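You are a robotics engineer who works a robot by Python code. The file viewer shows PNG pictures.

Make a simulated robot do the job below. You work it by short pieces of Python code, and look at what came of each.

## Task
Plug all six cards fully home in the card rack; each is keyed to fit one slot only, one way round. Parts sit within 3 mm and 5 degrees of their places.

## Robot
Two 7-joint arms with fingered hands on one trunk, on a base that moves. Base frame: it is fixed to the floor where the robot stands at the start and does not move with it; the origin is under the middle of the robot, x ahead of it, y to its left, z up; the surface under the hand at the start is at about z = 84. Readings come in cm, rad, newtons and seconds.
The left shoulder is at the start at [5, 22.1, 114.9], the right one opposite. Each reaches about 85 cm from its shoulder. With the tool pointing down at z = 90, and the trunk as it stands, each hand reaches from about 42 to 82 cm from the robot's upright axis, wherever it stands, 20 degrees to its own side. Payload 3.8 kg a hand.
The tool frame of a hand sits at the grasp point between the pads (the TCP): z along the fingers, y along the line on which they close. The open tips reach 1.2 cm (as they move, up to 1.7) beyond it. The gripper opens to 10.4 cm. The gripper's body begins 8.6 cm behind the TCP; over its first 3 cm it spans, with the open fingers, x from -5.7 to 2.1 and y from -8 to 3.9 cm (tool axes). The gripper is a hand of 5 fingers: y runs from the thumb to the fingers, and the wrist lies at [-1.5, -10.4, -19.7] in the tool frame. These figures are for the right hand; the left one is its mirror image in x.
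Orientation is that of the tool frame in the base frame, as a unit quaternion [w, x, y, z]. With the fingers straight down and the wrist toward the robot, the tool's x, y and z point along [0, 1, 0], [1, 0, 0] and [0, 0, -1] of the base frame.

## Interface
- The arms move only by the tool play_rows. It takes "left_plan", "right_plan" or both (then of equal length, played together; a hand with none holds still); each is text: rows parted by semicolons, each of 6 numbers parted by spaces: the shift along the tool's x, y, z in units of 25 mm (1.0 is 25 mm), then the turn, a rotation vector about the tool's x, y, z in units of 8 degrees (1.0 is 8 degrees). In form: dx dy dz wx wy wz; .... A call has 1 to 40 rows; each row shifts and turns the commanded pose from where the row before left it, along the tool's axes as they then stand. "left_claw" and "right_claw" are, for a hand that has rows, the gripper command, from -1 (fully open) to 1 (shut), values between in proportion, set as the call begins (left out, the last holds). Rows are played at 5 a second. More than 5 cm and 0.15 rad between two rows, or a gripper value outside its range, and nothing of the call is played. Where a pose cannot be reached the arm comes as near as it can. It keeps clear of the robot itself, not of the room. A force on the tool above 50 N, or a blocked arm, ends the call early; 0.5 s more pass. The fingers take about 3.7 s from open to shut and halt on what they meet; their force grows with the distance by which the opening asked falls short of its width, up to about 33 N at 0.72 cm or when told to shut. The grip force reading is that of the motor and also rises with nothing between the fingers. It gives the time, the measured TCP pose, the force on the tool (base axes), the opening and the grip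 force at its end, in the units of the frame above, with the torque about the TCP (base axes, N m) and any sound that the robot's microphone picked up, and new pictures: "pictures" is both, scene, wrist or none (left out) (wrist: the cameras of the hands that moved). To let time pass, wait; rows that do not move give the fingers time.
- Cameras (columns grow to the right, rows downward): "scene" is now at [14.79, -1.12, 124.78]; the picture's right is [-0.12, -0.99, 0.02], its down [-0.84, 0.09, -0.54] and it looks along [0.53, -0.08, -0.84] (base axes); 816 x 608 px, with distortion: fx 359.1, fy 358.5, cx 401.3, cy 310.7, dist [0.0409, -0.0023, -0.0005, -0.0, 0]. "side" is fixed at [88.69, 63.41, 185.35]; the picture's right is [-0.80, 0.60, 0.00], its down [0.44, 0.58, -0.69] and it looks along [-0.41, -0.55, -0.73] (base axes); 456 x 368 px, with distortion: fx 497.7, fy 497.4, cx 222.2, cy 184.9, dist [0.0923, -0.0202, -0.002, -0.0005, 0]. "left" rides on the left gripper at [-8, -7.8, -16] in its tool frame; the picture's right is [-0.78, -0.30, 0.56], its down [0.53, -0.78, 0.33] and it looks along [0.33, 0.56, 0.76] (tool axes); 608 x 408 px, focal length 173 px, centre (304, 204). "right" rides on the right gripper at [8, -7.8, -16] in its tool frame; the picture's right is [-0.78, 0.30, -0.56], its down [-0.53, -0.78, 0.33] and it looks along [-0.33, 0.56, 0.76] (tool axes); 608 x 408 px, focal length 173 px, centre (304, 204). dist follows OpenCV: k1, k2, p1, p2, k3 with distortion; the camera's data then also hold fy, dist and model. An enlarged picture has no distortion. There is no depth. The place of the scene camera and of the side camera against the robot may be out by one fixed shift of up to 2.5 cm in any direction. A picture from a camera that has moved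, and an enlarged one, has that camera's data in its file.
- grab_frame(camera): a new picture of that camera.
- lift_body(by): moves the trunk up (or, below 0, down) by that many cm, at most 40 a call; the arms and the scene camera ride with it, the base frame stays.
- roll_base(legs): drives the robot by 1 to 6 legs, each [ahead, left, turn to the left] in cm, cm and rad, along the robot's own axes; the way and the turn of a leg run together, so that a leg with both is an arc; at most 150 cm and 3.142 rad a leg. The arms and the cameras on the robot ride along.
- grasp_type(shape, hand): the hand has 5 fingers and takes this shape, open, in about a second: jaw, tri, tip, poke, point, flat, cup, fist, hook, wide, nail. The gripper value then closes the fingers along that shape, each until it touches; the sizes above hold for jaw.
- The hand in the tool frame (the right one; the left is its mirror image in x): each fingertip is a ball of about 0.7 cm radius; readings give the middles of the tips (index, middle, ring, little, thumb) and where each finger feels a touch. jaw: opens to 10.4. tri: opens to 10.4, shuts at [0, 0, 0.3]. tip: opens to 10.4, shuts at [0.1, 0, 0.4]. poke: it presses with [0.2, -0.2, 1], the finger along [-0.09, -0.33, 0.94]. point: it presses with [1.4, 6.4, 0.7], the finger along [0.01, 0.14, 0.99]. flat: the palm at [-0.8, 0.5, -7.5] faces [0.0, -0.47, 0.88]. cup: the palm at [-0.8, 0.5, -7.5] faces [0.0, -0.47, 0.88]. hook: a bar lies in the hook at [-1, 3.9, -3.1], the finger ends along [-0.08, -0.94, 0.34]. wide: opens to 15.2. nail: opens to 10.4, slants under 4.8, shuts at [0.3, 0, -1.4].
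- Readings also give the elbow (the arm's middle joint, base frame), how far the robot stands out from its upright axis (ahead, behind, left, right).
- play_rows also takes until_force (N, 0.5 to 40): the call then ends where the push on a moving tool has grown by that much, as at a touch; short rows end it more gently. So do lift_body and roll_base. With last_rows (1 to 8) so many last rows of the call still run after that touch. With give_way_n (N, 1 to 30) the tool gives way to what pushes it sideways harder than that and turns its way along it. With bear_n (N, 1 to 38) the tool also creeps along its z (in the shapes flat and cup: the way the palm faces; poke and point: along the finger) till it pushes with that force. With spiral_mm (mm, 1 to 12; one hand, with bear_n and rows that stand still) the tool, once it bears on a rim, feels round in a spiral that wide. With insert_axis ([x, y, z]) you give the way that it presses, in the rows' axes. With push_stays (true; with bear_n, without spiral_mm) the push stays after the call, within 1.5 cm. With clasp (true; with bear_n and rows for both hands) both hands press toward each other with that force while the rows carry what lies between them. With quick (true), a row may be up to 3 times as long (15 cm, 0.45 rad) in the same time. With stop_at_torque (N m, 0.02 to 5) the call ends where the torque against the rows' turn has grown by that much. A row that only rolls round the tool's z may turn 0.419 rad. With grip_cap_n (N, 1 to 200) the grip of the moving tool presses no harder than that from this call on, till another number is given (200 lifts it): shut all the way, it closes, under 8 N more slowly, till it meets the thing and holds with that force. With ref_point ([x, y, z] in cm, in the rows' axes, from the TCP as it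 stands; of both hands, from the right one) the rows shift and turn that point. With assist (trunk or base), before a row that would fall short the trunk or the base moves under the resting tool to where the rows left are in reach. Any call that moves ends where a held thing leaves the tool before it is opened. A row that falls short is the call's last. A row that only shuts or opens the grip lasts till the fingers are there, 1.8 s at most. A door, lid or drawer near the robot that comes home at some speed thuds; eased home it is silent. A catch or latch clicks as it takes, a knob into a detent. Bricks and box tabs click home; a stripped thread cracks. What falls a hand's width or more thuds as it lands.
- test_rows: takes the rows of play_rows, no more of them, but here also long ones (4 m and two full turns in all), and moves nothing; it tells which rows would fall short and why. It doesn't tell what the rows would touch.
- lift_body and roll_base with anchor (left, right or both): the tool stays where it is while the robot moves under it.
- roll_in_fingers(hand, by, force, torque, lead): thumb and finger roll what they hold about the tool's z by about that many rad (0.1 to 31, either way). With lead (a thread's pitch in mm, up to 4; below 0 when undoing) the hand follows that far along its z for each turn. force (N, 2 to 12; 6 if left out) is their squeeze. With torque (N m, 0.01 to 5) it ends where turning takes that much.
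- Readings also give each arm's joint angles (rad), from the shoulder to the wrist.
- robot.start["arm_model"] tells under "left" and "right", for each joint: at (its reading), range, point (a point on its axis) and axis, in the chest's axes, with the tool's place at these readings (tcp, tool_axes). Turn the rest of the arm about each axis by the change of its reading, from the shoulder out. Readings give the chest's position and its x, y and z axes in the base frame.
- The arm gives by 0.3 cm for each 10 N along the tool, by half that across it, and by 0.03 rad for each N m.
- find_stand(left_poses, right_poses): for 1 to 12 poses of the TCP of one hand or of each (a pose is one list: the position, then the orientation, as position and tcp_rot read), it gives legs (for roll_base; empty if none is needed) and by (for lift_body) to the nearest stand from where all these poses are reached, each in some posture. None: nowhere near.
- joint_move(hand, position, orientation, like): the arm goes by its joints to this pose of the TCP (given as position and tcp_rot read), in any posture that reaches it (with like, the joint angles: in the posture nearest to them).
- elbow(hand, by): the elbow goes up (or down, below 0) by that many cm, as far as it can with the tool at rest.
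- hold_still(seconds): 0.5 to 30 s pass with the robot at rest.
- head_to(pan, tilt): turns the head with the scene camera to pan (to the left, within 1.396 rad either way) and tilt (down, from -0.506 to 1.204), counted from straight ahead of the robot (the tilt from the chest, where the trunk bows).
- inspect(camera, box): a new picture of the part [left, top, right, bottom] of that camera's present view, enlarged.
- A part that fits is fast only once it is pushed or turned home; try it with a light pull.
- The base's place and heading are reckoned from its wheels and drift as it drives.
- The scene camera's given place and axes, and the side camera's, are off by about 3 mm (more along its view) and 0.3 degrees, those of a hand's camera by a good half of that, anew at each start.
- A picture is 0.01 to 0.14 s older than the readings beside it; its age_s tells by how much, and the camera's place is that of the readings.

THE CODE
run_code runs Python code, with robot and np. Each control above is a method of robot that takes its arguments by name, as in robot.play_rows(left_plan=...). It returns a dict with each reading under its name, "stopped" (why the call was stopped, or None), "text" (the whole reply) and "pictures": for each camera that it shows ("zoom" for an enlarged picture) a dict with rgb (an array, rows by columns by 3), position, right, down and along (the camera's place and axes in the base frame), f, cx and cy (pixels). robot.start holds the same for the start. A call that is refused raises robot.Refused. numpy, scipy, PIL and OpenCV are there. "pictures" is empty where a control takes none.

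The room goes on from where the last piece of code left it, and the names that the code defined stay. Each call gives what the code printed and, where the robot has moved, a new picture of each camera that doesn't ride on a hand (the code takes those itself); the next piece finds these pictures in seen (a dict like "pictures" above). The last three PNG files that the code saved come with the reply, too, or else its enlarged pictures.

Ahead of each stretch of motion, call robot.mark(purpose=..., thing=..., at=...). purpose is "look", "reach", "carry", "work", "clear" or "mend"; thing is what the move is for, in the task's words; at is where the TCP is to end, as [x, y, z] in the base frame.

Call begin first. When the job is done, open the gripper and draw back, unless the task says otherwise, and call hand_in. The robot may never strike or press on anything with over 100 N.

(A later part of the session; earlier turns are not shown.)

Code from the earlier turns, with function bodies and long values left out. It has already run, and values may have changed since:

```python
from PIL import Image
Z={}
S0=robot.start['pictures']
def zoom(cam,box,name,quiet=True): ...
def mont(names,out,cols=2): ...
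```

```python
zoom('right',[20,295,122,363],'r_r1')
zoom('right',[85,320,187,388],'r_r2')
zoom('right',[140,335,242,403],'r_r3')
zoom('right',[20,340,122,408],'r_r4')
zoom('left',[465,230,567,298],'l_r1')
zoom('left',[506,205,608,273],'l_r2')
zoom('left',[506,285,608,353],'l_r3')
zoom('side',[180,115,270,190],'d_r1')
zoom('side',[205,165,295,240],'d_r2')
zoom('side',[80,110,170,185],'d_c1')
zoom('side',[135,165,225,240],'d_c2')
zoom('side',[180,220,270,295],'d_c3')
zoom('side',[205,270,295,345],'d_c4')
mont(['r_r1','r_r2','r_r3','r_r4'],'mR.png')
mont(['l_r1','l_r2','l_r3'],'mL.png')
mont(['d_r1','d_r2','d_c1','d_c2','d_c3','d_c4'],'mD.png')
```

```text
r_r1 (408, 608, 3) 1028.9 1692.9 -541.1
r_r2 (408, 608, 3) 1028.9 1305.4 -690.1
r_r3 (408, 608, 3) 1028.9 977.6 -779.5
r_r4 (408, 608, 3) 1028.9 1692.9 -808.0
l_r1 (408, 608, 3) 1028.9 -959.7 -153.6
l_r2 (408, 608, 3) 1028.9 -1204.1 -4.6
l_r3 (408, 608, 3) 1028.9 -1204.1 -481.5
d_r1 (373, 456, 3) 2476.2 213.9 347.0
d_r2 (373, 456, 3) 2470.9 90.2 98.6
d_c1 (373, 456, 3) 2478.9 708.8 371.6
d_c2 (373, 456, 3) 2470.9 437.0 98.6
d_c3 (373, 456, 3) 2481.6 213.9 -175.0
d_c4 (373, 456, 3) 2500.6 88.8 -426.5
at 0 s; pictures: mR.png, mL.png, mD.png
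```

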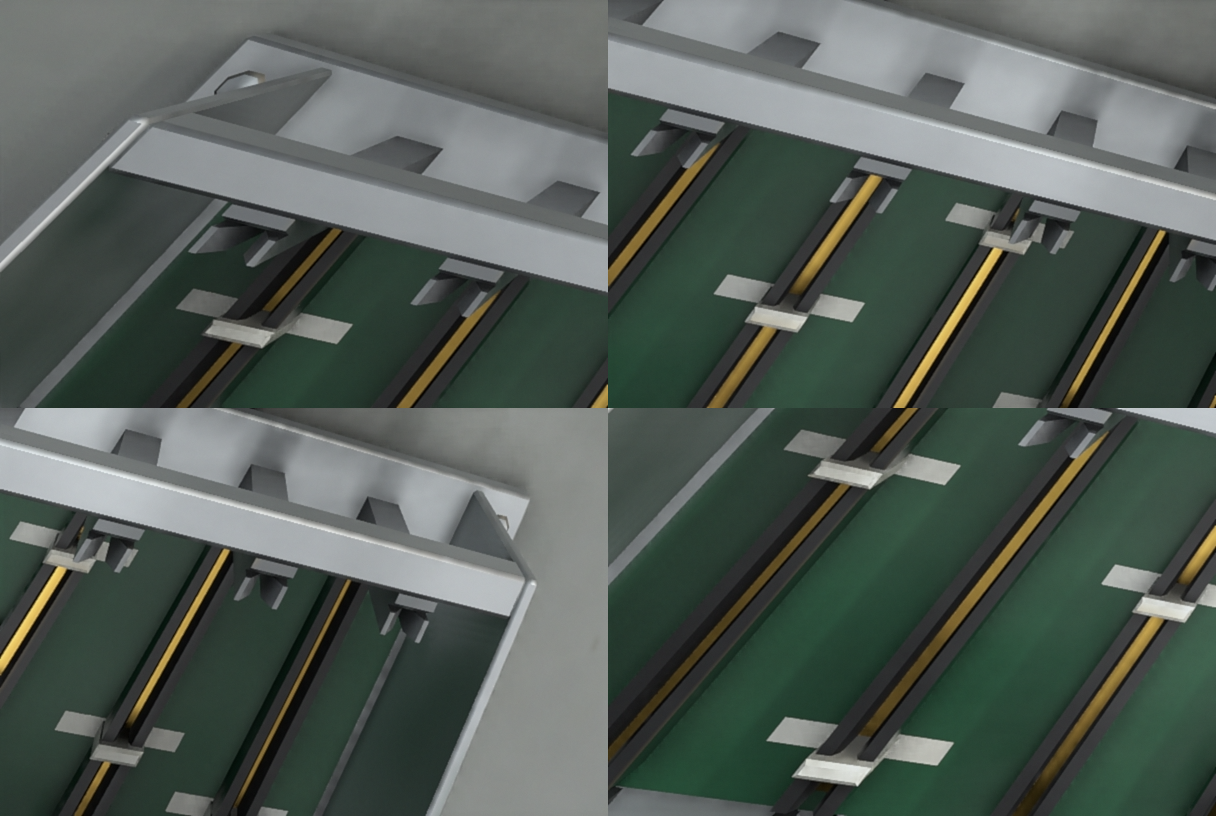

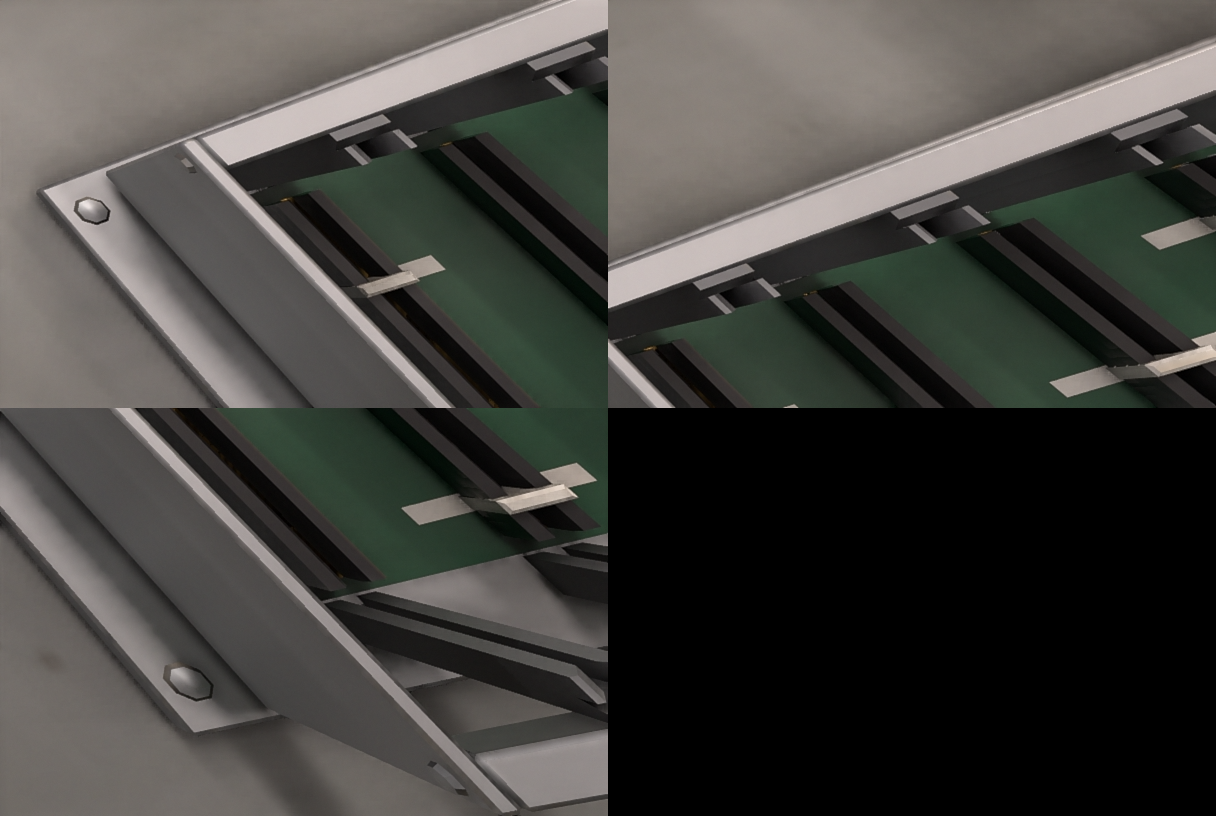

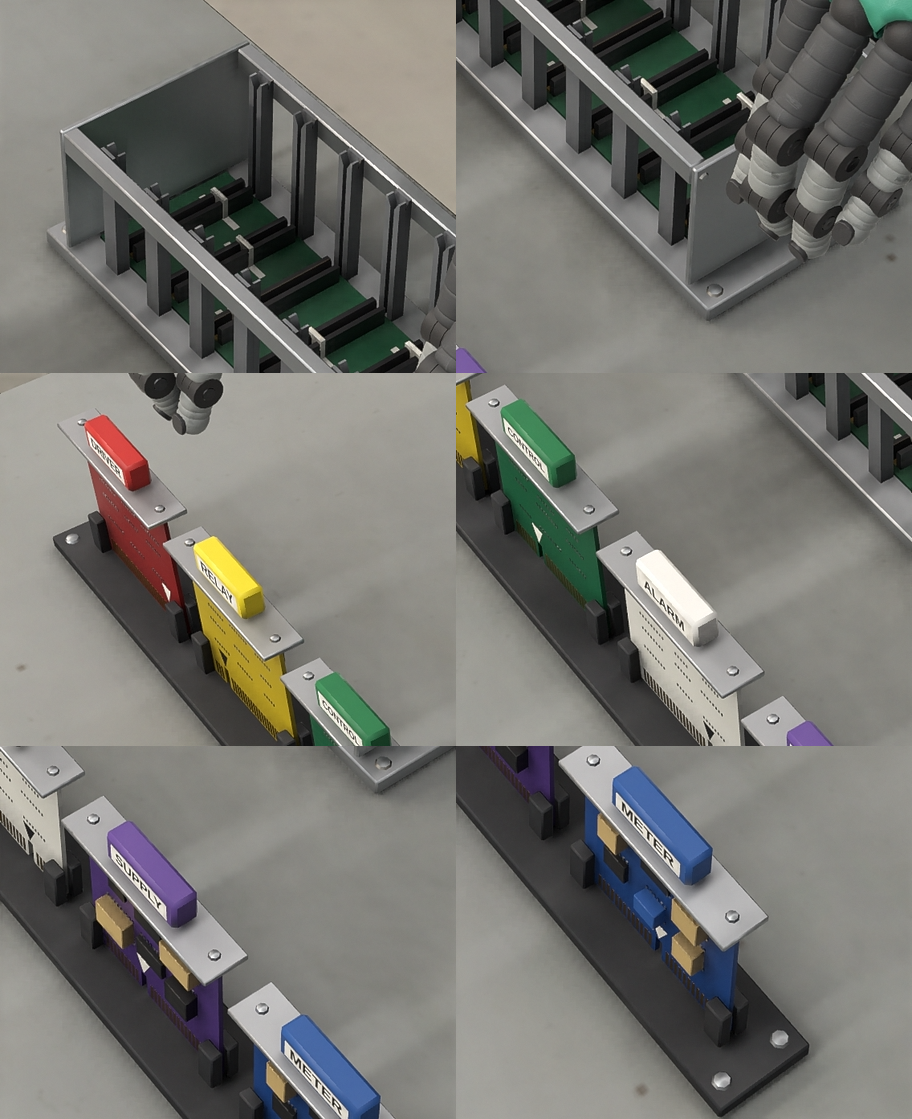

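```python
from scipy.optimize import least_squares
from scipy.spatial.transform import Rotation as Ro
np.set_printoptions(precision=3,suppress=True,linewidth=160)
OBS={
's_c1':{'1L':(115,175),'1R':(583,148),'2L':(751,138),'HL':(257,542)},
's_c2':{'2L':(138,206),'2R':(597,180),'3L':(764,173)},
's_c3':{'3L':(174,175),'3R':(616,149),'4L':(775,140)},
's_c4':{'3R':(51,179),'4L':(211,169),'4R':(634,145),'5L':(788,136)},
's_c5':{'4R':(79,183),'5L':(232,174),'5R':(639,150),'6L':(786,142)},
's_c6':{'5R':(153,179),'6L':(301,170),'6R':(693,147),'HR':(539,499)},
'r_c1':{'1R':(314,283),'2L':(471,361)},
'r_c2':{'2L':(138,123),'2R':(507,307)},
'r_c3':{'2R':(36,69),'3L':(152,130),'3R':(437,272),'4L':(530,318)},
'r_c4':{'3R':(49,93),'4L':(143,139),'4R':(368,252),'5L':(443,289)},
'r_c6':{'5L':(55,80),'6L':(300,202),'6R':(451,277),'HR':(345,302)},
'l_c1':{'1L':(88,273),'1R':(279,165),'2L':(358,121),'HL':(147,361),'HL2':(121,305)},
'l_c2':{'1R':(41,314),'2L':(119,270),'2R':(356,136),'3L':(455,84)},
'l_c3':{'2R':(28,315),'3L':(127,262),'3R':(427,94),'4L':(552,23)},
'l_c4':{'3R':(25,314),'4L':(126,258),'4R':(441,80)},
'd_c1':{'6R':(82,49),'6L':(160,136),'5R':(189,169),'5L':(276,265),'4R':(309,302)},
'd_c2':{'4R':(38,29),'4L':(132,136),'3R':(169,178),'3L':(276,298),'2R':(317,346)},
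'd_c3':{'3L':(53,24),'2R':(93,73),'2L':(215,209),'1R':(262,262),'RS':(383,17)},
'd_c4':{'1R':(137,14),'1L':(276,170),'HL':(324,293),'HL2':(265,335)},
'd_r2':{'RS':(258,290)},
's_r1':{'G1':(256,114.5),'G2':(475.5,96),'G3':(691.5,78),'M1l':(220.5,499),'M1r':(384.5,483),'M3l':(610,516),'M3r':(772.5,500)},
's_r2':{'G4':(153,141.5),'G5':(360.5,124),'G6':(565.5,107),'M4l':(28.5,472.5)},
's_r3':{'RS2':(95,465)},
's_r4':{'M5l':(35,232),'M5r':(191.5,216)},
'r_r1':{'G1':(258,218),'G2':(471,270),'M1l':(184,298),'M1r':(346,334.5)},
'r_r2':{'G2':(84,122),'G3':(274,168),'G4':(446,211),'M3l':(112.5,284),'M3r':(251,312.5),'M4l':(342,211.5)},
'r_r3':{'G4':(118,121),'G5':(273.5,160),'G6':(416,195),'M5l':(58.5,312),'M5r':(181,334.5)},
'r_r4':{'M2l':(167.5,321),'M2r':(337.5,346)},
'l_r1':{'G1':(360,128),'G2':(561,56.5),'RS':(92,210),'M1r':(438.5,261.5)},
'l_r2':{'G1':(116,277),'G2':(317,206),'G3':(541,125),'M3l':(450,390.5),'M4l':(542,243)},
'l_r3':{'RS2':(188,273),'M2l':(410,108.5),'M2r':(587,63.5)},
}
def camR(p):
    R=np.array([p['right'],p['down'],p['along']],float).T
    u,s,vt=np.linalg.svd(R); return u@vt
CORR={c:np.zeros(6) for c in ['scene','side','left','right']}
def campose(p,corr=None):
    c=CORR[p['cam']] if corr is None else corr
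    R=camR(p)
    return np.array(p['position'])+R@c[:3], R@Ro.from_rotvec(c[3:]).as_matrix()
def proj(p,X,corr=None):
    C,R=campose(p,corr)
    q=(np.atleast_2d(X)-C)@R
    return np.squeeze(np.c_[p['cx']+p['f']*q[:,0]/q[:,2],p['cy']+p['f']*q[:,1]/q[:,2]])
def ray(p,uv):
    C,R=campose(p)
    d=R@np.array([(uv[0]-p['cx'])/p['f'],(uv[1]-p['cy'])/p['f'],1]); return C,d/np.linalg.norm(d)
def tri(lst):
    A=np.zeros((3,3));b=np.zeros(3)
    for n,uv in lst:
        C,d=ray(Z[n],uv);M=np.eye(3)-np.outer(d,d);A+=M;b+=M@C
    return np.linalg.solve(A,b)
def onz(n,uv,z):
    C,d=ray(Z[n],uv); return C+d*(z-C[2])/d[2]
names=sorted({k for o in OBS.values() for k in o})
P0={k:tri([(n,o[k]) for n,o in OBS.items() if k in o]) for k in names}
cams=['scene','side','left','right']
def res(x,flat=True):
    co={c:x[6*i:6*i+6] for i,c in enumerate(cams)}
    P=dict(zip(names,x[24:].reshape(-1,3)))
    r=[]
    for n,o in OBS.items():
        ks=list(o)
        r+=list((np.atleast_2d(proj(Z[n],np.array([P[k] for k in ks]),co[Z[n]['cam']]))-np.array([o[k] for k in ks])-0.5).ravel()/0.8)
    for c in cams:
        sp,sr=(1.5,np.radians(.3)) if c in('scene','side') else (0.17,np.radians(.17))
        r+=list(co[c][:3]/sp)+list(co[c][3:]/sr)
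    if flat:
        for grp in ([k for k in names if k[0] in '123456'],[k for k in names if k[0]=='G'],[k for k in names if k[0]=='M'],['HL','HL2','HR'],['RS','RS2']):
            zs=np.array([P[k][2] for k in grp]); r+=list((zs-zs.mean())/0.02)
    return np.array(r)
x0=np.r_[np.zeros(24),np.array([P0[k] for k in names]).ravel()]
s=least_squares(res,x0)
print(s.cost,len(s.fun),np.abs(s.fun).max())
cov=np.linalg.inv(s.jac.T@s.jac); sd=np.sqrt(np.diag(cov))
for i,c in enumerate(cams):
    CORR[c]=s.x[6*i:6*i+6]; print(c,CORR[c][:3],np.degrees(CORR[c][3:]),'base shift',camR(S0[c])@CORR[c][:3])
P=dict(zip(names,s.x[24:].reshape(-1,3)))
for i,k in enumerate(names): print(k,P[k],sd[24+3*i:27+3*i])
```

```text
21.86333643619637 290 1.1646487625823454
scene [-0.246  0.671  0.817] [0.007 0.176 0.066] base shift [-0.096  0.242 -1.054]
side [-0.21   1.235  1.423] [-0.068 -0.011  0.087] base shift [ 0.118 -0.191 -1.882]
left [-0.094 -0.004 -0.148] [0.022 0.076 0.026] base shift [-0.052  0.021  0.166]
right [-0.039  0.014  0.134] [ 0.131 -0.162  0.019] base shift [ 0.052 -0.022 -0.128]
1L [51.95  26.847 94.404] [0.184 0.238 0.376]
1R [51.853 17.689 94.405] [0.179 0.175 0.376]
2L [51.819 14.313 94.404] [0.178 0.156 0.376]
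2R [51.723  5.149 94.397] [0.177 0.127 0.376]
3L [51.594  1.767 94.397] [0.176 0.129 0.376]
3R [51.497 -7.396 94.395] [0.177 0.163 0.376]
4L [ 51.47  -10.779  94.395] [0.177 0.183 0.376]
4R [ 51.348 -19.94   94.406] [0.18  0.248 0.376]
5L [ 51.314 -23.329  94.405] [0.181 0.275 0.376]
5R [ 51.238 -32.514  94.398] [0.187 0.35  0.376]
6L [ 51.187 -35.893  94.405] [0.189 0.379 0.376]
6R [ 51.108 -45.079  94.406] [0.195 0.458 0.376]
G1 [33.979  1.05  94.036] [0.147 0.128 0.377]
G2 [33.939 -2.935 94.031] [0.148 0.139 0.377]
G3 [33.903 -6.92  94.033] [0.149 0.158 0.378]
G4 [ 33.861 -10.901  94.032] [0.15  0.182 0.378]
G5 [ 33.819 -14.876  94.035] [0.152 0.21  0.378]
G6 [ 33.781 -18.871  94.031] [0.154 0.239 0.378]
HL [50.281 28.772 85.116] [0.184 0.254 0.455]
HL2 [53.472 28.738 85.112] [0.201 0.255 0.455]
HR [ 49.53  -46.984  85.115] [0.198 0.476 0.456]
M1l [30.177  2.796 85.475] [0.168 0.128 0.452]
M1r [30.142 -0.622 85.472] [0.169 0.134 0.452]
M2l [25.344 -1.141 85.473] [0.194 0.137 0.452]
M2r [25.313 -4.547 85.472] [0.195 0.151 0.452]
M3l [28.892 -5.164 85.469] [0.175 0.152 0.452]
M3r [28.856 -8.582 85.469] [0.176 0.17  0.452]
M4l [31.241 -9.175 85.475] [0.166 0.174 0.452]
M5l [ 27.612 -13.109  85.476] [0.183 0.2   0.452]
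M5r [ 27.587 -16.548  85.466] [0.184 0.224 0.452]
RS [34.206  5.217 85.318] [0.155 0.13  0.454]
RS2 [23.241  5.359 85.316] [0.205 0.13  0.453]
at 0 s; pictures: none, as the robot has not moved
```

```python
def res2(x):
    r=res(x); P=dict(zip(names,x[24:].reshape(-1,3)))
    return np.r_[r,(np.linalg.norm(P['G1']-P['G6'])-20)/0.02]
s=least_squares(res2,s.x)
print(s.cost)
for i,c in enumerate(cams):
    CORR[c]=s.x[6*i:6*i+6]; print(c,CORR[c][:3],np.degrees(CORR[c][3:]),'base shift',camR(S0[c])@CORR[c][:3])
P=dict(zip(names,s.x[24:].reshape(-1,3)))
for k in names: print(k,P[k])
zg=np.mean([P['G%d'%i][2] for i in range(1,7)])
N={1:onz('s_r3',(281.5,301),zg),2:onz('s_r3',(544.5,273),zg),4:onz('s_r4',(83.5,320.5),zg),5:onz('s_r4',(324,294.5),zg),6:onz('s_r4',(559.5,269.5),zg)}
for k in N: 
    d=P['G%d'%k]-N[k]; print(k,N[k],(N[k]+P['G%d'%k])/2,np.linalg.norm(d),np.degrees(np.arctan2(d[1],d[0])))
d=P['G1']-P['G6']; print('rack yaw',np.degrees(np.arctan2(d[1],d[0]))-90)
yawR=np.arctan2(d[1],d[0])-np.pi/2
ex=np.array([np.cos(yawR),np.sin(yawR),0]); ey=np.array([-np.sin(yawR),np.cos(yawR),0])
half=np.mean([np.linalg.norm(P['G%d'%k]-N[k]) for k in N])/2
SL={k:P['G%d'%k]-half*ex for k in range(1,7)}
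zm=P['M1l'][2]
P['M6l']=onz('s_r4',(235,268),zm)
for k in range(1,7): print('slot',k,SL[k],'key',(P['M%dl'%k]-SL[k])@ex)
def onplane(n,uv,p0,nrm):
    C,d=ray(Z[n],uv); return C+d*((p0-C)@nrm)/(d@nrm)
CD={}
notch={1:(513,436),2:(502,470),3:(322,444),4:(424,427),5:(412,429),6:(180,443)}
for k in range(1,7):
    c=(P['%dL'%k]+P['%dR'%k])/2; u=P['%dL'%k]-P['%dR'%k]; u[2]=0; u/=np.linalg.norm(u); n=np.array([u[1],-u[0],0])
    CD[k]=(c,u,n)
    q=onplane('s_c%d'%k,notch[k],c-0.1*n,n)
    print('card',k,c,'yaw',np.degrees(np.arctan2(n[1],n[0])),'notch',(q-c)@u,q[2])
c,u,n=CD[3]
def loc(q): return np.array([(q-c)@n,(q-c)@u,q[2]])
for uv in [(240,494),(585,471),(164,229),(632,201),(193,420),(621,395),(323,447)]:
    print(uv,loc(onplane('s_c3',uv,c-0.1*n,n)))
print('plate corners')
for l in [[('s_c3',(132,143)),('r_c3',(153,87)),('l_c3',(81,257))],[('s_c3',(134,218)),('r_c3',(94,149)),('l_c3',(119,299))],[('s_c3',(649,114)),('r_c3',(480,255)),('l_c3',(426,57))],[('s_c3',(664,187)),('r_c3',(442,314)),('l_c3',(489,99))]]:
    print(loc(tri(l)))
```

```text
21.960208101503135
scene [-0.217  0.77   0.803] [0.005 0.177 0.066] base shift [-0.191  0.223 -1.095]
side [-0.22   1.32   1.086] [-0.069 -0.013  0.087] base shift [ 0.304  0.036 -1.696]
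left [-0.119  0.029 -0.145] [0.021 0.075 0.027] base shift [-0.068  0.059  0.167]
right [-0.004  0.025  0.158] [ 0.131 -0.159  0.017] base shift [ 0.067 -0.063 -0.131]
1L [51.998 26.933 94.25 ]
1R [51.9   17.74  94.251]
2L [51.866 14.352 94.25 ]
2R [51.77   5.152 94.243]
3L [51.641  1.758 94.242]
3R [51.544 -7.441 94.241]
4L [ 51.516 -10.837  94.241]
4R [ 51.394 -20.033  94.251]
5L [ 51.36  -23.435  94.25 ]
5R [ 51.284 -32.655  94.244]
6L [ 51.232 -36.047  94.251]
6R [ 51.153 -45.27   94.252]
G1 [33.959  1.038 93.881]
G2 [33.918 -2.962 93.875]
G3 [33.882 -6.962 93.877]
G4 [ 33.84  -10.959  93.876]
G5 [ 33.797 -14.95   93.879]
G6 [ 33.759 -18.96   93.875]
HL [50.322 28.866 84.925]
HL2 [53.526 28.832 84.922]
HR [ 49.569 -47.183  84.925]
M1l [30.141  2.791 85.286]
M1r [30.107 -0.64  85.283]
M2l [25.29  -1.162 85.283]
M2r [25.259 -4.581 85.283]
M3l [28.852 -5.201 85.28 ]
M3r [28.815 -8.632 85.279]
M4l [31.21  -9.226 85.286]
M5l [ 27.567 -13.176  85.286]
M5r [ 27.541 -16.628  85.277]
RS [34.186  5.22  85.129]
RS2 [23.179  5.364 85.126]
1 [23.276  1.157 93.877] [28.617  1.097 93.879] 10.683373172258722 -0.6351983887874577
2 [23.235 -2.842 93.877] [28.577 -2.902 93.876] 10.683671626940896 -0.6424254809256343
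4 [ 23.141 -10.833  93.877] [ 28.49  -10.896  93.877] 10.699616320456204 -0.6796921941713675
5 [ 23.106 -14.838  93.877] [ 28.452 -14.894  93.878] 10.691375099668159 -0.5993436433512537
6 [ 23.064 -18.836  93.877] [ 28.412 -18.898  93.876] 10.695811040943996 -0.6652894131690276
rack yaw -0.5705887715164835
slot 1 [28.613  1.091 93.881] key 1.51100448616227
slot 2 [28.573 -2.909 93.875] key -3.2998226560733652
slot 3 [28.537 -6.909 93.877] key 0.2974695588986632
slot 4 [ 28.494 -10.906  93.876] key 2.698325124758883
slot 5 [ 28.452 -14.896  93.879] key -0.9020661426510843
slot 6 [ 28.414 -18.907  93.875] key -2.104350490318022
card 1 [51.949 22.337 94.25 ] yaw -0.6103728866918062 notch 0.4056185940984205 86.23835242707212
card 2 [51.818  9.752 94.246] yaw -0.597656138128001 notch -0.8461812450442265 86.25059720925526
card 3 [51.592 -2.841 94.242] yaw -0.605727865120555 notch 2.1045602135334285 86.36986255993043
card 4 [ 51.455 -15.435  94.246] yaw -0.7628187466348035 notch -1.499320942754899 86.41126064734252
card 5 [ 51.322 -28.045  94.247] yaw -0.47112211547632876 notch -2.712173493808792 86.36981147254221
card 6 [ 51.192 -40.659  94.251] yaw -0.4955056200318082 notch 3.2467715860653947 86.32543962547288
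(240, 494) [-0.1    4.197 84.872]
(585, 471) [-0.1   -4.248 84.845]
(164, 229) [-0.1    4.975 92.968]
(632, 201) [-0.1   -4.987 92.972]
(193, 420) [-0.1    5.027 87.424]
(621, 395) [-0.1   -5.023 87.316]
(323, 447) [-0.1    2.088 86.269]
plate corners
[ 1.13   5.46  94.191]
[-1.05   5.484 94.077]
[ 1.128 -5.439 94.216]
[-1.082 -5.478 94.107]
at 0 s; pictures: none, as the robot has not moved
```

```python
c,u,n=CD[2]
# handle top corners of SUPPLY
for l in [[('s_c2',(222,112)),('r_c2',(227,130)),('l_c2',(155,210))],[('s_c2',(472,98)),('r_c2',(429,230)),('l_c2',(280,141))]]:
    print('handle top far',loc(tri(l)))
for l in [[('s_c2',(238,165)),('l_c2',(178,236))],[('s_c2',(456,153)),('l_c2',(297,175))],[('s_c2',(255,211)),('l_c2',(187,250))],[('s_c2',(468,199)),('l_c2',(300,190))]]:
    print('label',loc(tri(l)))
def rl(q,k=1): return np.array([(q-SL[k])@ex,(q-SL[k])@ey,q[2]])
print('rail corner inner',rl(tri([('s_r1',(106,118)),('r_r1',(113,165)),('l_r1',(229,164))])))
print('cheek tip L',rl(tri([('s_r1',(229,151)),('r_r1',(194,252))])))
print('cheek tip R',rl(tri([('s_r1',(285,146)),('r_r1',(251,265))])))
print('key1 top',rl(tri([('s_r1',(298,463)),('r_r1',(236,335)),('l_r1',(387,284))])))
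for uv in [(225,112),(287,107),(287,117),(225,122)]: print('backplate',rl(onz('s_r1',uv,zg)))
for uv in [(243,297),(318,290),(319,304),(244,311)]: print('backplate near',rl(onz('s_r3',uv,zg)))
for uv in [(266,355),(286,354),(304,352),(321,351)]: print('conn',rl(onplane('s_r1',uv,SL[1]+4.6*ex,ex)))
R0=np.array([[0,1,0],[1,0,0],[0,0,-1.]]).T
def Rtool(yaw): return Ro.from_euler('z',yaw).as_matrix()@R0
def quat(R):
    q=Ro.from_matrix(R).as_quat(); return [q[3],q[0],q[1],q[2]]
def Rq(q): return Ro.from_quat([q[1],q[2],q[3],q[0]]).as_matrix()
JOB={1:('left',3,-1),2:('left',5,-1),3:('right',6,1),4:('right',1,1),5:('right',4,1),6:('right',2,1)}
LP=[];RP=[]
for k,(h,sl,sg) in JOB.items():
    L=LP if h=='left' else RP
    L.append([*CD[k][0][:2],95.5,*quat(Rtool(yawR))])
    for z in (96,106): L.append([*SL[sl][:2],z,*quat(Rtool(yawR+sg*np.pi/2))])
LP=[[float(a) for a in p] for p in LP];RP=[[float(a) for a in p] for p in RP]
print(robot.find_stand(left_poses=LP,right_poses=RP)['text'])
print(robot.find_stand(left_poses=LP)['text'])
print(robot.find_stand(right_poses=RP)['text'])
```

```text
handle top far [ 0.551  2.406 96.007]
handle top far [ 0.591 -2.377 95.918]
label [-0.425  2.215 95.426]
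label [-0.728 -2.104 95.657]
label [-0.687  2.174 94.496]
label [-0.833 -2.067 94.603]
rail corner inner [ 5.584  2.704 93.871]
cheek tip L [ 4.624  0.502 93.877]
cheek tip R [ 4.629 -0.49  93.881]
key1 top [ 1.524  0.016 86.769]
backplate [ 5.467  0.566 93.877]
backplate [ 5.464 -0.557 93.877]
backplate [ 5.248 -0.547 93.877]
backplate [ 5.252  0.573 93.877]
backplate near [-5.216  0.586 93.877]
backplate near [-5.231 -0.544 93.877]
backplate near [-5.443 -0.547 93.877]
backplate near [-5.428  0.579 93.877]
conn [ 4.6    0.628 85.53 ]
conn [ 4.6    0.202 85.488]
conn [ 4.6   -0.186 85.504]
conn [ 4.6   -0.551 85.475]
legs: []
by: 0.0
legs: []
by: 0.0
legs: []
by: 0.0
at 0 s; pictures: scene, side
```

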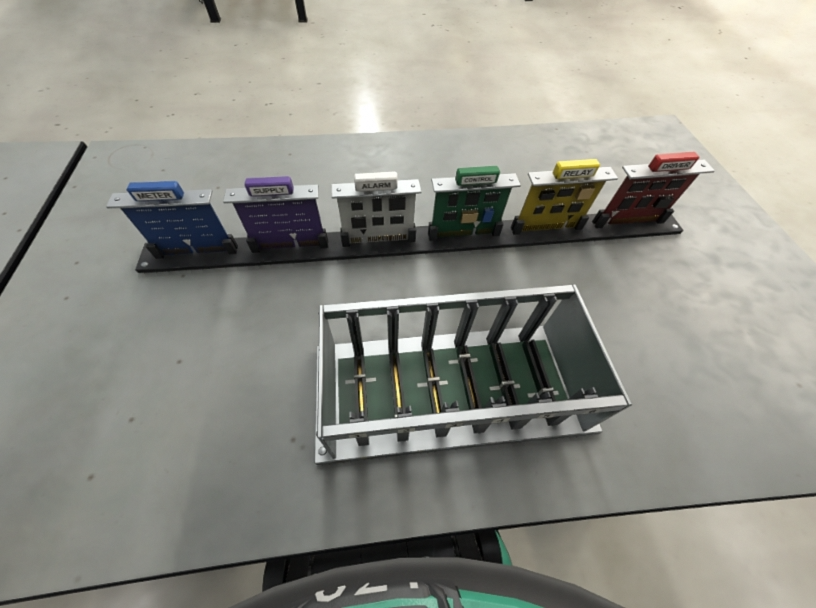

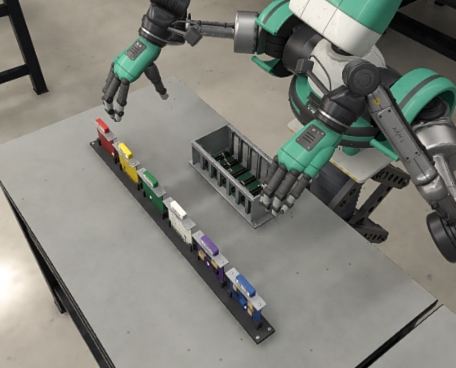

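```python
from scipy.interpolate import CubicSpline, PchipInterpolator
from scipy.spatial.transform import Slerp
last=robot.start
def pose(h,r=None):
    r=r or last
    return np.array(r[h+'_position'],float),Rq(r[h+'_tcp_rot'])
def rows_from(p,R,poses):
    out=[]
    for p2,R2 in poses:
        d=R.T@(np.array(p2)-p)/2.5; w=np.degrees(Ro.from_matrix(R.T@R2).as_rotvec())/8
        out.append(' '.join('%.5f'%a for a in np.r_[d,w])); p,R=np.array(p2,float),R2
    return '; '.join(out)
for k,(h,sl,sg) in JOB.items():
    p,R=pose(h); c=CD[k][0]; Ra=Rtool(yawR); Rb=Rtool(yawR+sg*np.pi/2)
    ps=[([c[0],c[1],102],Ra),([c[0],c[1],95.4],Ra),([c[0],c[1],101],Ra),([(c[0]+SL[sl][0])/2,(c[1]+SL[sl][1])/2,107.5],Rtool(yawR+sg*np.pi/4)),([*SL[sl][:2],107],Rb),([*SL[sl][:2],101],Rb),([*SL[sl][:2],95],Rb)]
    r=robot.test_rows(**{h+'_plan':rows_from(p,R,ps)})
    print(k,h,sl,r['text'])
print(r.keys())
```

```text
1 left 3 every row is in reach
left fingertips at the last pose, as now bent (base frame): [[27.7, -12.8, 94.7], [29.4, -12.9, 94.6], [31.1, -13.0, 95.0], [32.6, -12.7, 96.9], [28.4, -1.1, 94.8]]
2 left 5 every row is in reach
left fingertips at the last pose, as now bent (base frame): [[27.6, -20.8, 94.7], [29.3, -20.9, 94.6], [31.0, -21.0, 95.0], [32.5, -20.7, 96.9], [28.3, -9.1, 94.8]]
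3 right 6 right hand would fall short: row 5, 6, 7 (row 5: joint 7 at its end (1 is at the shoulder); short by 9.3 cm and 0.524 rad; another posture of the arm reaches the last pose; with assist the robot looks for a place from which the rows are in reach)
right fingertips at the last pose, as now bent (base frame): [[27.8, -13.0, 94.7], [29.5, -13.0, 94.6], [31.2, -13.0, 95.0], [32.7, -13.2, 96.9], [28.3, -24.7, 94.8]]
4 right 1 right hand would fall short: row 5, 6, 7 (row 5: joint 7 at its end (1 is at the shoulder); short by 1.2 cm and 0.07 rad; another posture of the arm reaches the last pose; with assist the robot looks for a place from which the rows are in reach)
right fingertips at the last pose, as now bent (base frame): [[28.0, 7.0, 94.7], [29.7, 7.1, 94.6], [31.4, 7.0, 95.0], [32.9, 6.8, 96.9], [28.5, -4.7, 94.8]]
5 right 4 right hand would fall short: row 5, 6, 7 (row 5: joint 7 at its end (1 is at the shoulder); short by 12.9 cm and 0.716 rad; the last pose is in reach with the trunk moved by 5.0 cm; with assist the robot looks for a place from which the rows are in reach)
right fingertips at the last pose, as now bent (base frame): [[27.9, -5.0, 94.7], [29.6, -4.9, 94.6], [31.3, -5.0, 95.0], [32.8, -5.2, 96.9], [28.4, -16.7, 94.8]]
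6 right 2 right hand would fall short: row 4, 5, 6, 7 (row 4: joint 7 at its end (1 is at the shoulder); short by 4.9 cm and 0.192 rad; another posture of the arm reaches the last pose; with assist the robot looks for a place from which the rows are in reach)
right fingertips at the last pose, as now bent (base frame): [[28.0, 3.0, 94.7], [29.7, 3.0, 94.6], [31.4, 3.0, 95.0], [32.9, 2.8, 96.9], [28.4, -8.7, 94.8]]
dict_keys(['stopped', 'text', 'right hand would fall short', 'right fingertips at the last pose, as now bent (base frame)', 'pictures'])
at 0 s; pictures: scene, side
```

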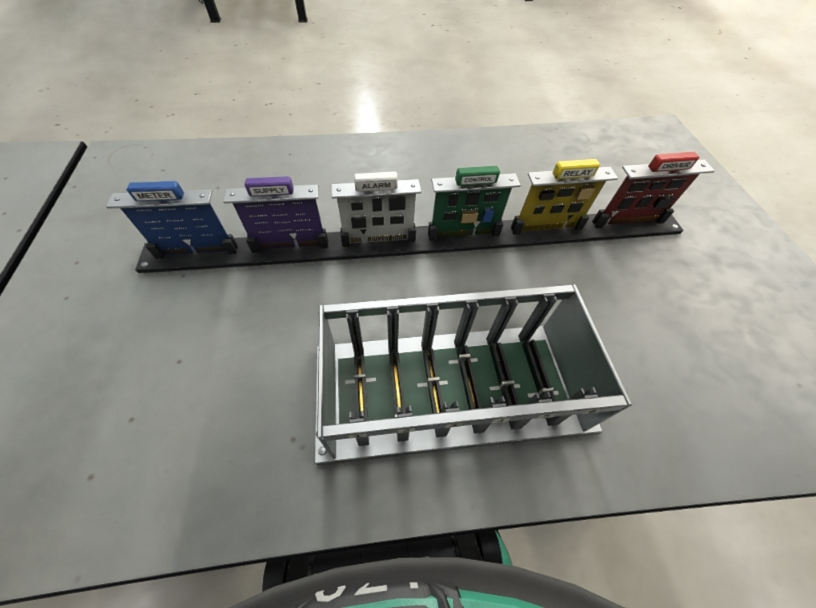

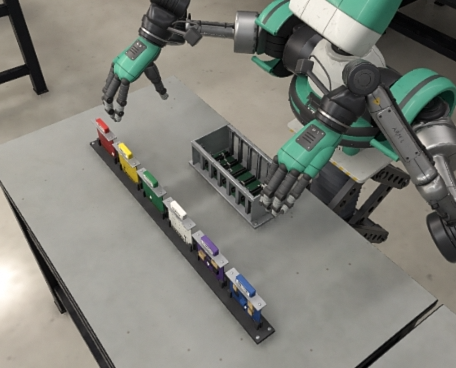

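```python
AM=robot.start['arm_model']
def chest(r): return np.array(r['chest position'],float),np.array(r['chest axes'],float).T
def fk(h,q,ch):
    m=AM[h]; R=np.eye(3); t=np.zeros(3); pts=[]
    for i in range(7):
        a=np.array(m['axis'][i]);a=a/np.linalg.norm(a); pt=np.array(m['point'][i])
        pts.append(R@pt+t)
        Ri=Ro.from_rotvec(a*(q[i]-m['at'][i])).as_matrix()
        t=t+R@(pt-Ri@pt); R=R@Ri
    cp,cR=ch
    return cp+cR@(R@np.array(m['tcp'])+t), cR@R@np.array(m['tool_axes']).T, [cp+cR@a for a in pts]
def ik(h,p,R,ch,q0,wm=0.02):
    rg=np.array(AM[h]['range']); mid=rg.mean(1); hw=(rg[:,1]-rg[:,0])/2
    def f(q):
        a,b,_=fk(h,q,ch)
        return np.r_[(a-p),30*Ro.from_matrix(R.T@b).as_rotvec(),wm*(q-q0),0.1*((q-mid)/hw)**6]
    s=least_squares(f,np.clip(q0,rg[:,0]+1e-3,rg[:,1]-1e-3),bounds=(rg[:,0],rg[:,1]),max_nfev=60)
    return s.x,np.linalg.norm(s.fun[:6])
ch0=chest(robot.start)
print(fk('right',AM['right']['at'],ch0)[:2])
qa=np.array(AM['right']['at']); qb=qa.copy(); qb[4]+=np.pi; qb[5]*=-1; qb[6]+=np.pi
for nm,q0,dz in [('now',qa,0),('now',qa,10),('now',qa,20),('flip',qb,0)]:
    ch=(ch0[0]+[0,0,dz],ch0[1]); print(nm,dz)
    for k in (4,6,3):
        h,sl,sg=JOB[k]; c=CD[k][0]; Ra=Rtool(yawR); Rb=Rtool(yawR+sg*np.pi/2); q=q0
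        for p,R in [([c[0],c[1],95.4],Ra),([(c[0]+SL[sl][0])/2,(c[1]+SL[sl][1])/2,106],Rtool(yawR+sg*np.pi/4)),([*SL[sl][:2],106],Rb),([*SL[sl][:2],95],Rb)]:
            q,e=ik(h,np.array(p),R,ch,q); print(k,q.round(2),round(e,2),fk(h,q,ch)[2][3].round(0))
```

```text
(array([ 51.306, -14.97 , 117.958]), array([[-0.,  1., -0.],
       [ 1.,  0.,  0.],
       [-0., -0., -1.]]))
now 0
4 [ 1.67  0.98 -1.52  2.09 -2.17  1.33 -1.96] 0.0 [ 24. -45. 114.]
4 [ 1.87  1.02 -1.37  2.29 -1.6   1.21 -2.59] 0.0 [ 22. -46. 118.]
4 [ 1.27  0.51 -0.77  2.35 -1.57  1.61 -3.  ] 1.09 [ 30. -35. 105.]
4 [ 2.06  0.78 -1.9   2.44 -1.57  0.7  -3.  ] 1.72 [ 27. -41. 122.]
6 [ 1.47  1.53 -1.32  1.9  -1.85  0.99 -2.68] 0.0 [  9. -51. 115.]
6 [ 0.79  1.17 -0.16  2.29 -1.57  1.54 -3.  ] 1.08 [ 14. -49. 107.]
6 [ 1.1   0.45 -0.55  2.41 -1.57  1.82 -3.  ] 2.24 [ 29. -34. 102.]
6 [ 2.23  0.84 -2.06  2.51 -1.57  0.63 -3.  ] 3.43 [ 24. -42. 124.]
3 [ 1.83  0.57 -1.69  1.93 -2.14  1.38 -1.69] 0.0 [ 31. -35. 118.]
3 [ 1.84  1.16 -1.33  2.31 -1.55  1.21 -2.71] 0.0 [ 19. -48. 118.]
3 [ 0.92  0.67 -0.03  2.51 -1.18  2.01 -3.  ] 8.02 [ 23. -40. 101.]
3 [ 0.81  0.64 -0.28  2.51 -1.46  2.01 -3.  ] 13.82 [ 22. -39.  98.]
now 10
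4 [ 1.57  0.95 -1.71  2.04 -2.39  1.15 -1.83] 0.0 [ 24. -44. 122.]
4 [ 1.9   1.06 -1.73  2.36 -1.87  0.96 -2.5 ] 0.0 [ 22. -46. 128.]
4 [ 1.97  0.8  -1.77  2.44 -1.57  0.8  -3.  ] 1.84 [ 27. -41. 130.]
4 [ 2.25  0.48 -2.42  2.34 -1.89  0.2  -2.77] 0.0 [ 29. -34. 137.]
6 [ 1.38  1.49 -1.51  1.85 -2.01  0.75 -2.57] 0.0 [ 10. -51. 123.]
6 [ 2.72  1.5  -2.57  2.38 -1.62  0.91 -3.  ] 1.63 [  9. -51. 127.]
6 [ 2.07  0.89 -1.87  2.51 -1.57  0.77 -3.  ] 3.61 [ 25. -43. 131.]
6 [ 2.34  0.56 -2.57  2.4  -1.74  0.14 -3.  ] 0.18 [ 27. -36. 138.]
3 [ 1.69  0.53 -1.84  1.88 -2.34  1.25 -1.57] 0.0 [ 32. -35. 124.]
3 [ 2.    1.19 -1.84  2.38 -1.79  0.91 -2.63] 0.0 [ 18. -48. 128.]
3 [ 1.34  1.03 -1.01  2.51 -1.53  1.44 -3.  ] 14.35 [ 21. -46. 120.]
3 [ 2.18  1.04 -2.57  2.51 -2.11  0.53 -3.  ] 10.35 [ 21. -46. 130.]
now 20
4 [ 1.45  0.86 -1.86  1.88 -2.61  0.99 -1.67] 0.0 [ 25. -42. 129.]
4 [ 1.7   1.02 -1.88  2.31 -2.23  0.82 -2.39] 0.0 [ 23. -46. 134.]
4 [ 2.39  0.36 -2.51  2.35 -2.11  0.06 -2.44] 0.0 [ 28. -31. 151.]
4 [ 1.82  0.52 -2.36  2.16 -2.33  0.3  -2.64] 0.0 [ 31. -35. 136.]
6 [ 1.19  1.36 -1.55  1.7  -2.22  0.54 -2.42] 0.0 [ 13. -50. 131.]
6 [ 2.36  1.45 -2.57  2.31 -1.85  0.63 -3.  ] 0.59 [ 11. -51. 136.]
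6 [ 2.38  0.56 -2.57  2.42 -1.71  0.13 -3.  ] 0.44 [ 27. -36. 149.]
6 [ 1.9   0.61 -2.48  2.21 -2.32  0.22 -2.71] 0.0 [ 30. -37. 137.]
3 [ 1.57  0.44 -1.99  1.73 -2.51  1.1  -1.44] 0.0 [ 32. -32. 130.]
3 [ 1.74  1.15 -1.92  2.33 -2.16  0.76 -2.52] 0.0 [ 19. -48. 134.]
3 [ 2.22  1.01 -2.57  2.51 -2.06  0.53 -3.  ] 10.66 [ 21. -46. 141.]
3 [ 1.83  1.1  -2.57  2.32 -2.46  0.34 -3.  ] 7.58 [ 20. -47. 134.]
flip 0
4 [ 1.47  0.97 -1.3   2.09  0.91 -1.41  1.12] 0.0 [ 24. -45. 111.]
4 [ 1.69  1.   -1.18  2.29  1.49 -1.3   0.55] 0.0 [ 23. -45. 116.]
4 [ 1.65  0.76 -1.13  2.33  1.8  -1.24  0.04] 0.0 [ 28. -40. 115.]
4 [ 1.45  0.83 -1.34  2.4   1.49 -1.08 -0.02] 0.0 [ 26. -42. 110.]
6 [ 1.39  1.53 -1.24  1.9   1.29 -1.    0.46] 0.0 [  9. -51. 115.]
6 [ 1.57  1.49 -1.06  2.28  1.78 -1.22  0.05] 0.0 [ 10. -51. 116.]
6 [ 1.66  0.94 -1.12  2.39  1.91 -1.23 -0.08] 0.0 [ 24. -44. 115.]
6 [ 1.44  1.   -1.32  2.46  1.59 -1.06 -0.14] 0.0 [ 23. -45. 111.]
3 [ 1.68  0.58 -1.54  1.93  0.92 -1.47  1.39] 0.0 [ 31. -36. 114.]
3 [ 1.77  1.15 -1.25  2.31  1.58 -1.24  0.43] 0.0 [ 19. -48. 117.]
3 [ 1.8   1.59 -1.25  2.41  2.29 -1.34 -0.69] 0.0 [  7. -51. 116.]
3 [ 1.58  1.66 -1.45  2.48  2.04 -1.09 -0.85] 0.0 [  5. -51. 115.]
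at 0 s; pictures: none, as the robot has not moved
```

```python
import time
def fastfk_factory(h):
    m=AM[h]; ax=[np.array(a)/np.linalg.norm(a) for a in m['axis']]; pts=[np.array(a) for a in m['point']]; at=np.array(m['at'])
    K=[np.array([[0,-a[2],a[1]],[a[2],0,-a[0]],[-a[1],a[0],0]]) for a in ax]; K2=[k@k for k in K]
    tcp=np.array(m['tcp']); TA=np.array(m['tool_axes']).T
    def f(q):
        R=np.eye(3);t=np.zeros(3);A=[];Pp=[]
        for i in range(7):
            A.append(R@ax[i]);Pp.append(R@pts[i]+t); d=q[i]-at[i]
            Ri=np.eye(3)+np.sin(d)*K[i]+(1-np.cos(d))*K2[i]
            t=t+R@(pts[i]-Ri@pts[i]);R=R@Ri
        p=R@tcp+t; A=np.array(A);Pp=np.array(Pp)
        return p,R@TA,np.r_[np.cross(A,p-Pp).T,30*A.T],Pp
    return f
FK={h:fastfk_factory(h) for h in AM}
def ik2(h,p,R,ch,q0,it=60):
    rg=np.array(AM[h]['range']); q=np.array(q0,float)
    p=ch[1].T@(np.array(p)-ch[0]); R=ch[1].T@R
    for i in range(it):
        a,b,J,_=FK[h](q)
        e=np.r_[p-a,30*Ro.from_matrix(R@b.T).as_rotvec()]
        Jp=J.T@np.linalg.inv(J@J.T+0.5*np.eye(6))
        g=np.exp(-(q-rg[:,0])/0.25)-np.exp(-(rg[:,1]-q)/0.25)
        dq=Jp@e+(np.eye(7)-Jp@J)@g*(0.15 if i<it-8 else 0)
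        q=q+dq*min(1,0.25/max(1e-9,np.abs(dq).max()))
    mg=np.minimum(q-rg[:,0],rg[:,1]-q)
    return q,np.linalg.norm(e),mg
t0=time.time()
def evalstand(dx,dy,th,dz,qr,verbose=False):
    Rz=Ro.from_euler('z',th).as_matrix(); ch=(Rz@ch0[0]+[dx,dy,dz],Rz@ch0[1]); out={}
    for k,(h,sl,sg) in JOB.items():
        c=CD[k][0]; Ra=Rtool(yawR); Rb=Rtool(yawR+sg*np.pi/2); q=qr if h=='right' else np.array(AM['left']['at'])
        for p,R in [([c[0],c[1],95.4],Ra),([(c[0]+SL[sl][0])/2,(c[1]+SL[sl][1])/2,106],Rtool(yawR+sg*np.pi/4)),([*SL[sl][:2],106],Rb),([*SL[sl][:2],95],Rb)]:
            q,e,mg=ik2(h,p,R,ch,q,30)
            if verbose: print(k,h,q.round(2),round(e,2))
            m=(round(mg.min()-(e>0.3),2),int(mg.argmin()+1),k)
            out[h]=min(out.get(h,(9,)),m)
    return out
for dx in (-8,-14,-20):
    for dy in (0,-9,-18):
        for th in (0,-0.3):
            print(dx,dy,th,evalstand(dx,dy,th,0,qa),evalstand(dx,dy,th,10,qa)['right'],'flip',evalstand(dx,dy,th,0,qb)['right'])
print(time.time()-t0)
```

```text
-8 0 0 {'left': (np.float64(0.49), 4, 1), 'right': (np.float64(-0.86), 7, 3)} (np.float64(-1.06), 7, 3) flip (np.float64(0.29), 4, 5)
-8 0 -0.3 {'left': (np.float64(0.23), 4, 1), 'right': (np.float64(-0.94), 7, 3)} (np.float64(-1.11), 7, 3) flip (np.float64(0.4), 2, 3)
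-8 -9 0 {'left': (np.float64(0.35), 4, 1), 'right': (np.float64(-0.65), 7, 3)} (np.float64(-0.79), 7, 3) flip (np.float64(0.29), 4, 3)
-8 -9 -0.3 {'left': (np.float64(0.1), 4, 1), 'right': (np.float64(-0.76), 7, 3)} (np.float64(-0.89), 7, 3) flip (np.float64(0.11), 2, 3)
-8 -18 0 {'left': (np.float64(0.3), 4, 1), 'right': (np.float64(-0.43), 7, 3)} (np.float64(-0.5), 7, 3) flip (np.float64(0.26), 2, 3)
-8 -18 -0.3 {'left': (np.float64(0.07), 4, 1), 'right': (np.float64(-1.55), 4, 3)} (np.float64(-1.33), 2, 3) flip (np.float64(-1.38), 2, 3)
-14 0 0 {'left': (np.float64(0.58), 2, 2), 'right': (np.float64(-0.94), 7, 3)} (np.float64(-1.11), 7, 3) flip (np.float64(0.51), 6, 3)
-14 0 -0.3 {'left': (np.float64(0.43), 4, 1), 'right': (np.float64(-1.04), 7, 3)} (np.float64(-1.2), 7, 3) flip (np.float64(0.18), 2, 3)
-14 -9 0 {'left': (np.float64(0.56), 6, 1), 'right': (np.float64(-0.75), 7, 3)} (np.float64(-0.89), 7, 3) flip (np.float64(0.44), 2, 3)
-14 -9 -0.3 {'left': (np.float64(0.31), 4, 1), 'right': (np.float64(-1.34), 4, 3)} (np.float64(-1.35), 7, 3) flip (np.float64(-1.35), 4, 3)
-14 -18 0 {'left': (np.float64(0.49), 6, 1), 'right': (np.float64(-0.58), 7, 3)} (np.float64(-0.68), 7, 3) flip (np.float64(0.03), 2, 3)
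-14 -18 -0.3 {'left': (np.float64(0.29), 4, 1), 'right': (np.float64(-1.39), 2, 3)} (np.float64(-1.34), 2, 3) flip (np.float64(-1.39), 2, 3)
-20 0 0 {'left': (np.float64(0.5), 2, 2), 'right': (np.float64(-1.04), 7, 3)} (np.float64(-1.19), 7, 3) flip (np.float64(0.45), 6, 3)
-20 0 -0.3 {'left': (np.float64(0.57), 6, 1), 'right': (np.float64(-1.43), 7, 3)} (np.float64(-1.63), 7, 3) flip (np.float64(-1.21), 2, 3)
-20 -9 0 {'left': (np.float64(0.52), 6, 1), 'right': (np.float64(-0.87), 7, 3)} (np.float64(-1.41), 7, 3) flip (np.float64(0.09), 2, 3)
-20 -9 -0.3 {'left': (np.float64(0.52), 6, 1), 'right': (np.float64(-1.33), 7, 5)} (np.float64(-1.55), 7, 3) flip (np.float64(-1.31), 2, 3)
-20 -18 0 {'left': (np.float64(0.45), 6, 1), 'right': (np.float64(-0.99), 2, 3)} (np.float64(-1.32), 4, 3) flip (np.float64(-1.0), 2, 3)
-20 -18 -0.3 {'left': (np.float64(0.49), 6, 1), 'right': (np.float64(-1.38), 2, 3)} (np.float64(-1.41), 7, 3) flip (np.float64(-1.38), 2, 3)
6.965874195098877
at 0 s; pictures: none, as the robot has not moved
```

```python
def evalstand(dx,dy,th,dz,job,qr=qa,verbose=False):
    Rz=Ro.from_euler('z',th).as_matrix(); ch=(Rz@ch0[0]+[dx,dy,dz],Rz@ch0[1]); out={}
    for k,(h,sl,sg) in job.items():
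        c=CD[k][0]; Ra=Rtool(yawR); Rb=Rtool(yawR+sg*np.pi/2); q=qr if h=='right' else np.array(AM['left']['at'])
        for p,R in [([c[0],c[1],95.4],Ra),([(c[0]+SL[sl][0])/2,(c[1]+SL[sl][1])/2,106],Rtool(yawR+sg*np.pi/4)),([*SL[sl][:2],106],Rb),([*SL[sl][:2],95],Rb)]:
            q,e,mg=ik2(h,p,R,ch,q,30)
            if verbose: print(k,h,q.round(2),round(e,2))
            m=(float(round(mg.min()-(e>0.3),2)),int(mg.argmin()+1),k)
            out[h]=min(out.get(h,(9,)),m)
    return out
JL={k:('left',v[1],v[2]) for k,v in JOB.items()}
res_=[]
for dx in (0,-8,-16):
    for dy in (-10,-20,-30):
        for dz in (0,10,20):
            res_.append((evalstand(dx,dy,0,dz,JL)['left'],dx,dy,dz))
for a in sorted(res_,reverse=True)[:8]: print('left only',a)
res_=[]
for dx in (-5,-12):
    for dy in (-10,-20,-30):
        for th in (0.3,0.6):
            o=evalstand(dx,dy,th,0,JOB); res_.append((min(o.values()),o,dx,dy,th))
for a in sorted(res_,key=lambda a:a[0],reverse=True)[:5]: print('turn',a)
ch=(ch0[0]+[-10,0,0],ch0[1])
for k in (3,4,5,6):
    c=CD[k][0]; pe=np.array([c[0],c[1],106]); q,e,mg=ik2('right',pe,Rtool(yawR),ch,qb)
    ps=np.array([fk('right',qa+(q-qa)*t,ch)[0] for t in np.linspace(0,1,11)])
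    d=(pe-ps[0]);tt=np.clip((ps-ps[0])@d/(d@d),0,1)
    print(k,q.round(2),np.linalg.norm(ps-ps[0]-np.outer(tt,d),axis=1).max())
print(ps)
```

```text
left only ((0.03, 6, 4), -16, -30, 0)
left only ((0.03, 2, 6), -8, -20, 0)
left only ((0.01, 6, 4), -16, -30, 10)
left only ((-0.06, 6, 4), -8, -30, 0)
left only ((-0.07, 7, 4), 0, -20, 0)
left only ((-0.09, 7, 6), -8, -20, 10)
left only ((-0.11, 7, 3), -8, -30, 10)
left only ((-0.16, 7, 3), -8, -30, 20)
turn ((0.08, 7, 3), {'left': (0.4, 6, 1), 'right': (0.08, 7, 3)}, -5, -30, 0.3)
turn ((-0.18, 7, 3), {'left': (0.44, 4, 1), 'right': (-0.18, 7, 3)}, -5, -20, 0.3)
turn ((-0.22, 7, 3), {'left': (0.5, 6, 1), 'right': (-0.22, 7, 3)}, -5, -20, 0.6)
turn ((-0.38, 7, 3), {'left': (0.47, 6, 1), 'right': (-0.38, 7, 3)}, -12, -20, 0.3)
turn ((-0.61, 7, 3), {'left': (0.49, 4, 1), 'right': (-0.61, 7, 3)}, -5, -10, 0.3)
3 [ 1.81  0.39 -1.4   1.44  1.08 -1.46  1.04] 33.58725111643936
4 [ 1.72  0.72 -1.28  1.6   1.09 -1.45  0.85] 29.963795124208016
5 [ 1.6   0.96 -1.12  1.59  1.15 -1.4   0.58] 27.961920125362244
6 [ 1.53  1.1  -1.    1.41  1.25 -1.34  0.26] 31.024835420419482
[[ 41.306 -14.97  117.958]
 [ 40.429  -7.445 119.02 ]
 [ 39.206  -2.178 124.468]
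 [ 39.998  -1.283 132.835]
 [ 43.971  -5.583 140.848]
 [ 50.431 -14.161 144.959]
 [ 57.194 -24.636 143.039]
 [ 61.689 -34.081 135.351]
 [ 62.16  -40.186 124.356]
 [ 58.311 -42.107 113.55 ]
 [ 51.192 -40.659 106.   ]]
at 0 s; pictures: none, as the robot has not moved
```

```python
def show(r,h):
    global last; last=r
    p,R=pose(h,r)
    print('stopped:',r['stopped'],'t',r['t'],'pos',p,'rot(deg vs R0)',np.degrees(Ro.from_matrix(R@R0.T).as_euler('zyx')).round(2))
    print(' F',r[h+'_contact_force'],'T',r[h+'_ft_torque'],'w',r[h+'_gripper_width'],'grip',r[h+'_finger_force'],'q',r[h+'_joint angles'])
    print(' tips',r[h+'_fingertips'])
    for k in r:
        if k not in robot.start: print(' ',k,':',r[k])
robot.mark(purpose='reach',thing='CONTROL card',at=[51.5,-15.4,102.0])
r=robot.roll_base(legs=[[-12,0,0]]); print(r['text'])
r=robot.grasp_type(shape='tri',hand='right'); show(r,'right')
for k in ['left','right']:
    g=robot.grab_frame(camera=k)['pictures'][k]; Image.fromarray(g['rgb']).save(k+'1.png')
```

```text
t: 1.9
left_position: [30.92, 22.57, 118.65]
left_tcp_rot: [-0.002, 0.706, 0.708, -0.001]
left_contact_force: [0.0, -0.5, -0.3]
left_ft_torque: [-0.03, 0.01, -0.01]
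left_gripper_width: 10.38
left_finger_force: 0.1
left_shape: jaw
left_fingertips: [[-0.58, 5.77, 0.28], [1.06, 5.87, 0.38], [2.81, 5.95, 0.0], [4.28, 5.72, -1.85], [0.02, -5.89, 0.27]]
left_joint angles: [1.581, 0.967, -0.607, 2.098, 1.333, -2.009, 0.873]
left_elbow: [11.04, 45.13, 115.08]
right_position: [39.48, -14.91, 117.86]
right_tcp_rot: [-0.001, 0.707, 0.707, -0.001]
right_contact_force: [0.7, -0.2, -0.1]
right_ft_torque: [0.0, -0.01, -0.01]
right_gripper_width: 10.36
right_finger_force: 0.1
right_shape: jaw
right_fingertips: [[0.61, 5.82, 0.27], [-1.07, 5.86, 0.46], [-2.79, 5.92, 0.07], [-4.3, 5.75, -1.9], [0.05, -5.88, 0.17]]
right_joint angles: [1.759, 0.719, -0.939, 1.819, -1.96, 1.862, -2.243]
right_elbow: [16.44, -39.68, 117.72]
trunk travel left (down, up): [-22.7, 23.0]
robot x, y, heading: [-11.76, 0.37, -0.005]
stands out: [59.0, 35.0, 53.1, 47.4]
chest position: [-10.86, 0.03, 115.45]
chest axes: [[0.9902, 0.0, -0.14], [0.0, 1.0, 0.0], [0.14, 0.0, 0.9902]]
head pan, tilt: [-0.12, 0.862]
stopped: None t 2.8 pos [ 39.35 -14.82 117.96] rot(deg vs R0) [ 0.    0.08 -0.08]
 F [0.2, 0.3, -0.2] T [-0.01, 0.03, 0.0] w 10.21 grip 0.1 q [1.759, 0.719, -0.939, 1.819, -1.96, 1.864, -2.243]
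 tips [[0.7, 5.8, 0.27], [-0.92, 5.9, 0.44], [-2.49, -0.64, -5.2], [-3.8, -0.94, -5.62], [0.05, -5.88, 0.17]]
at 3 s; pictures: scene, side, left1.png, right1.png
```

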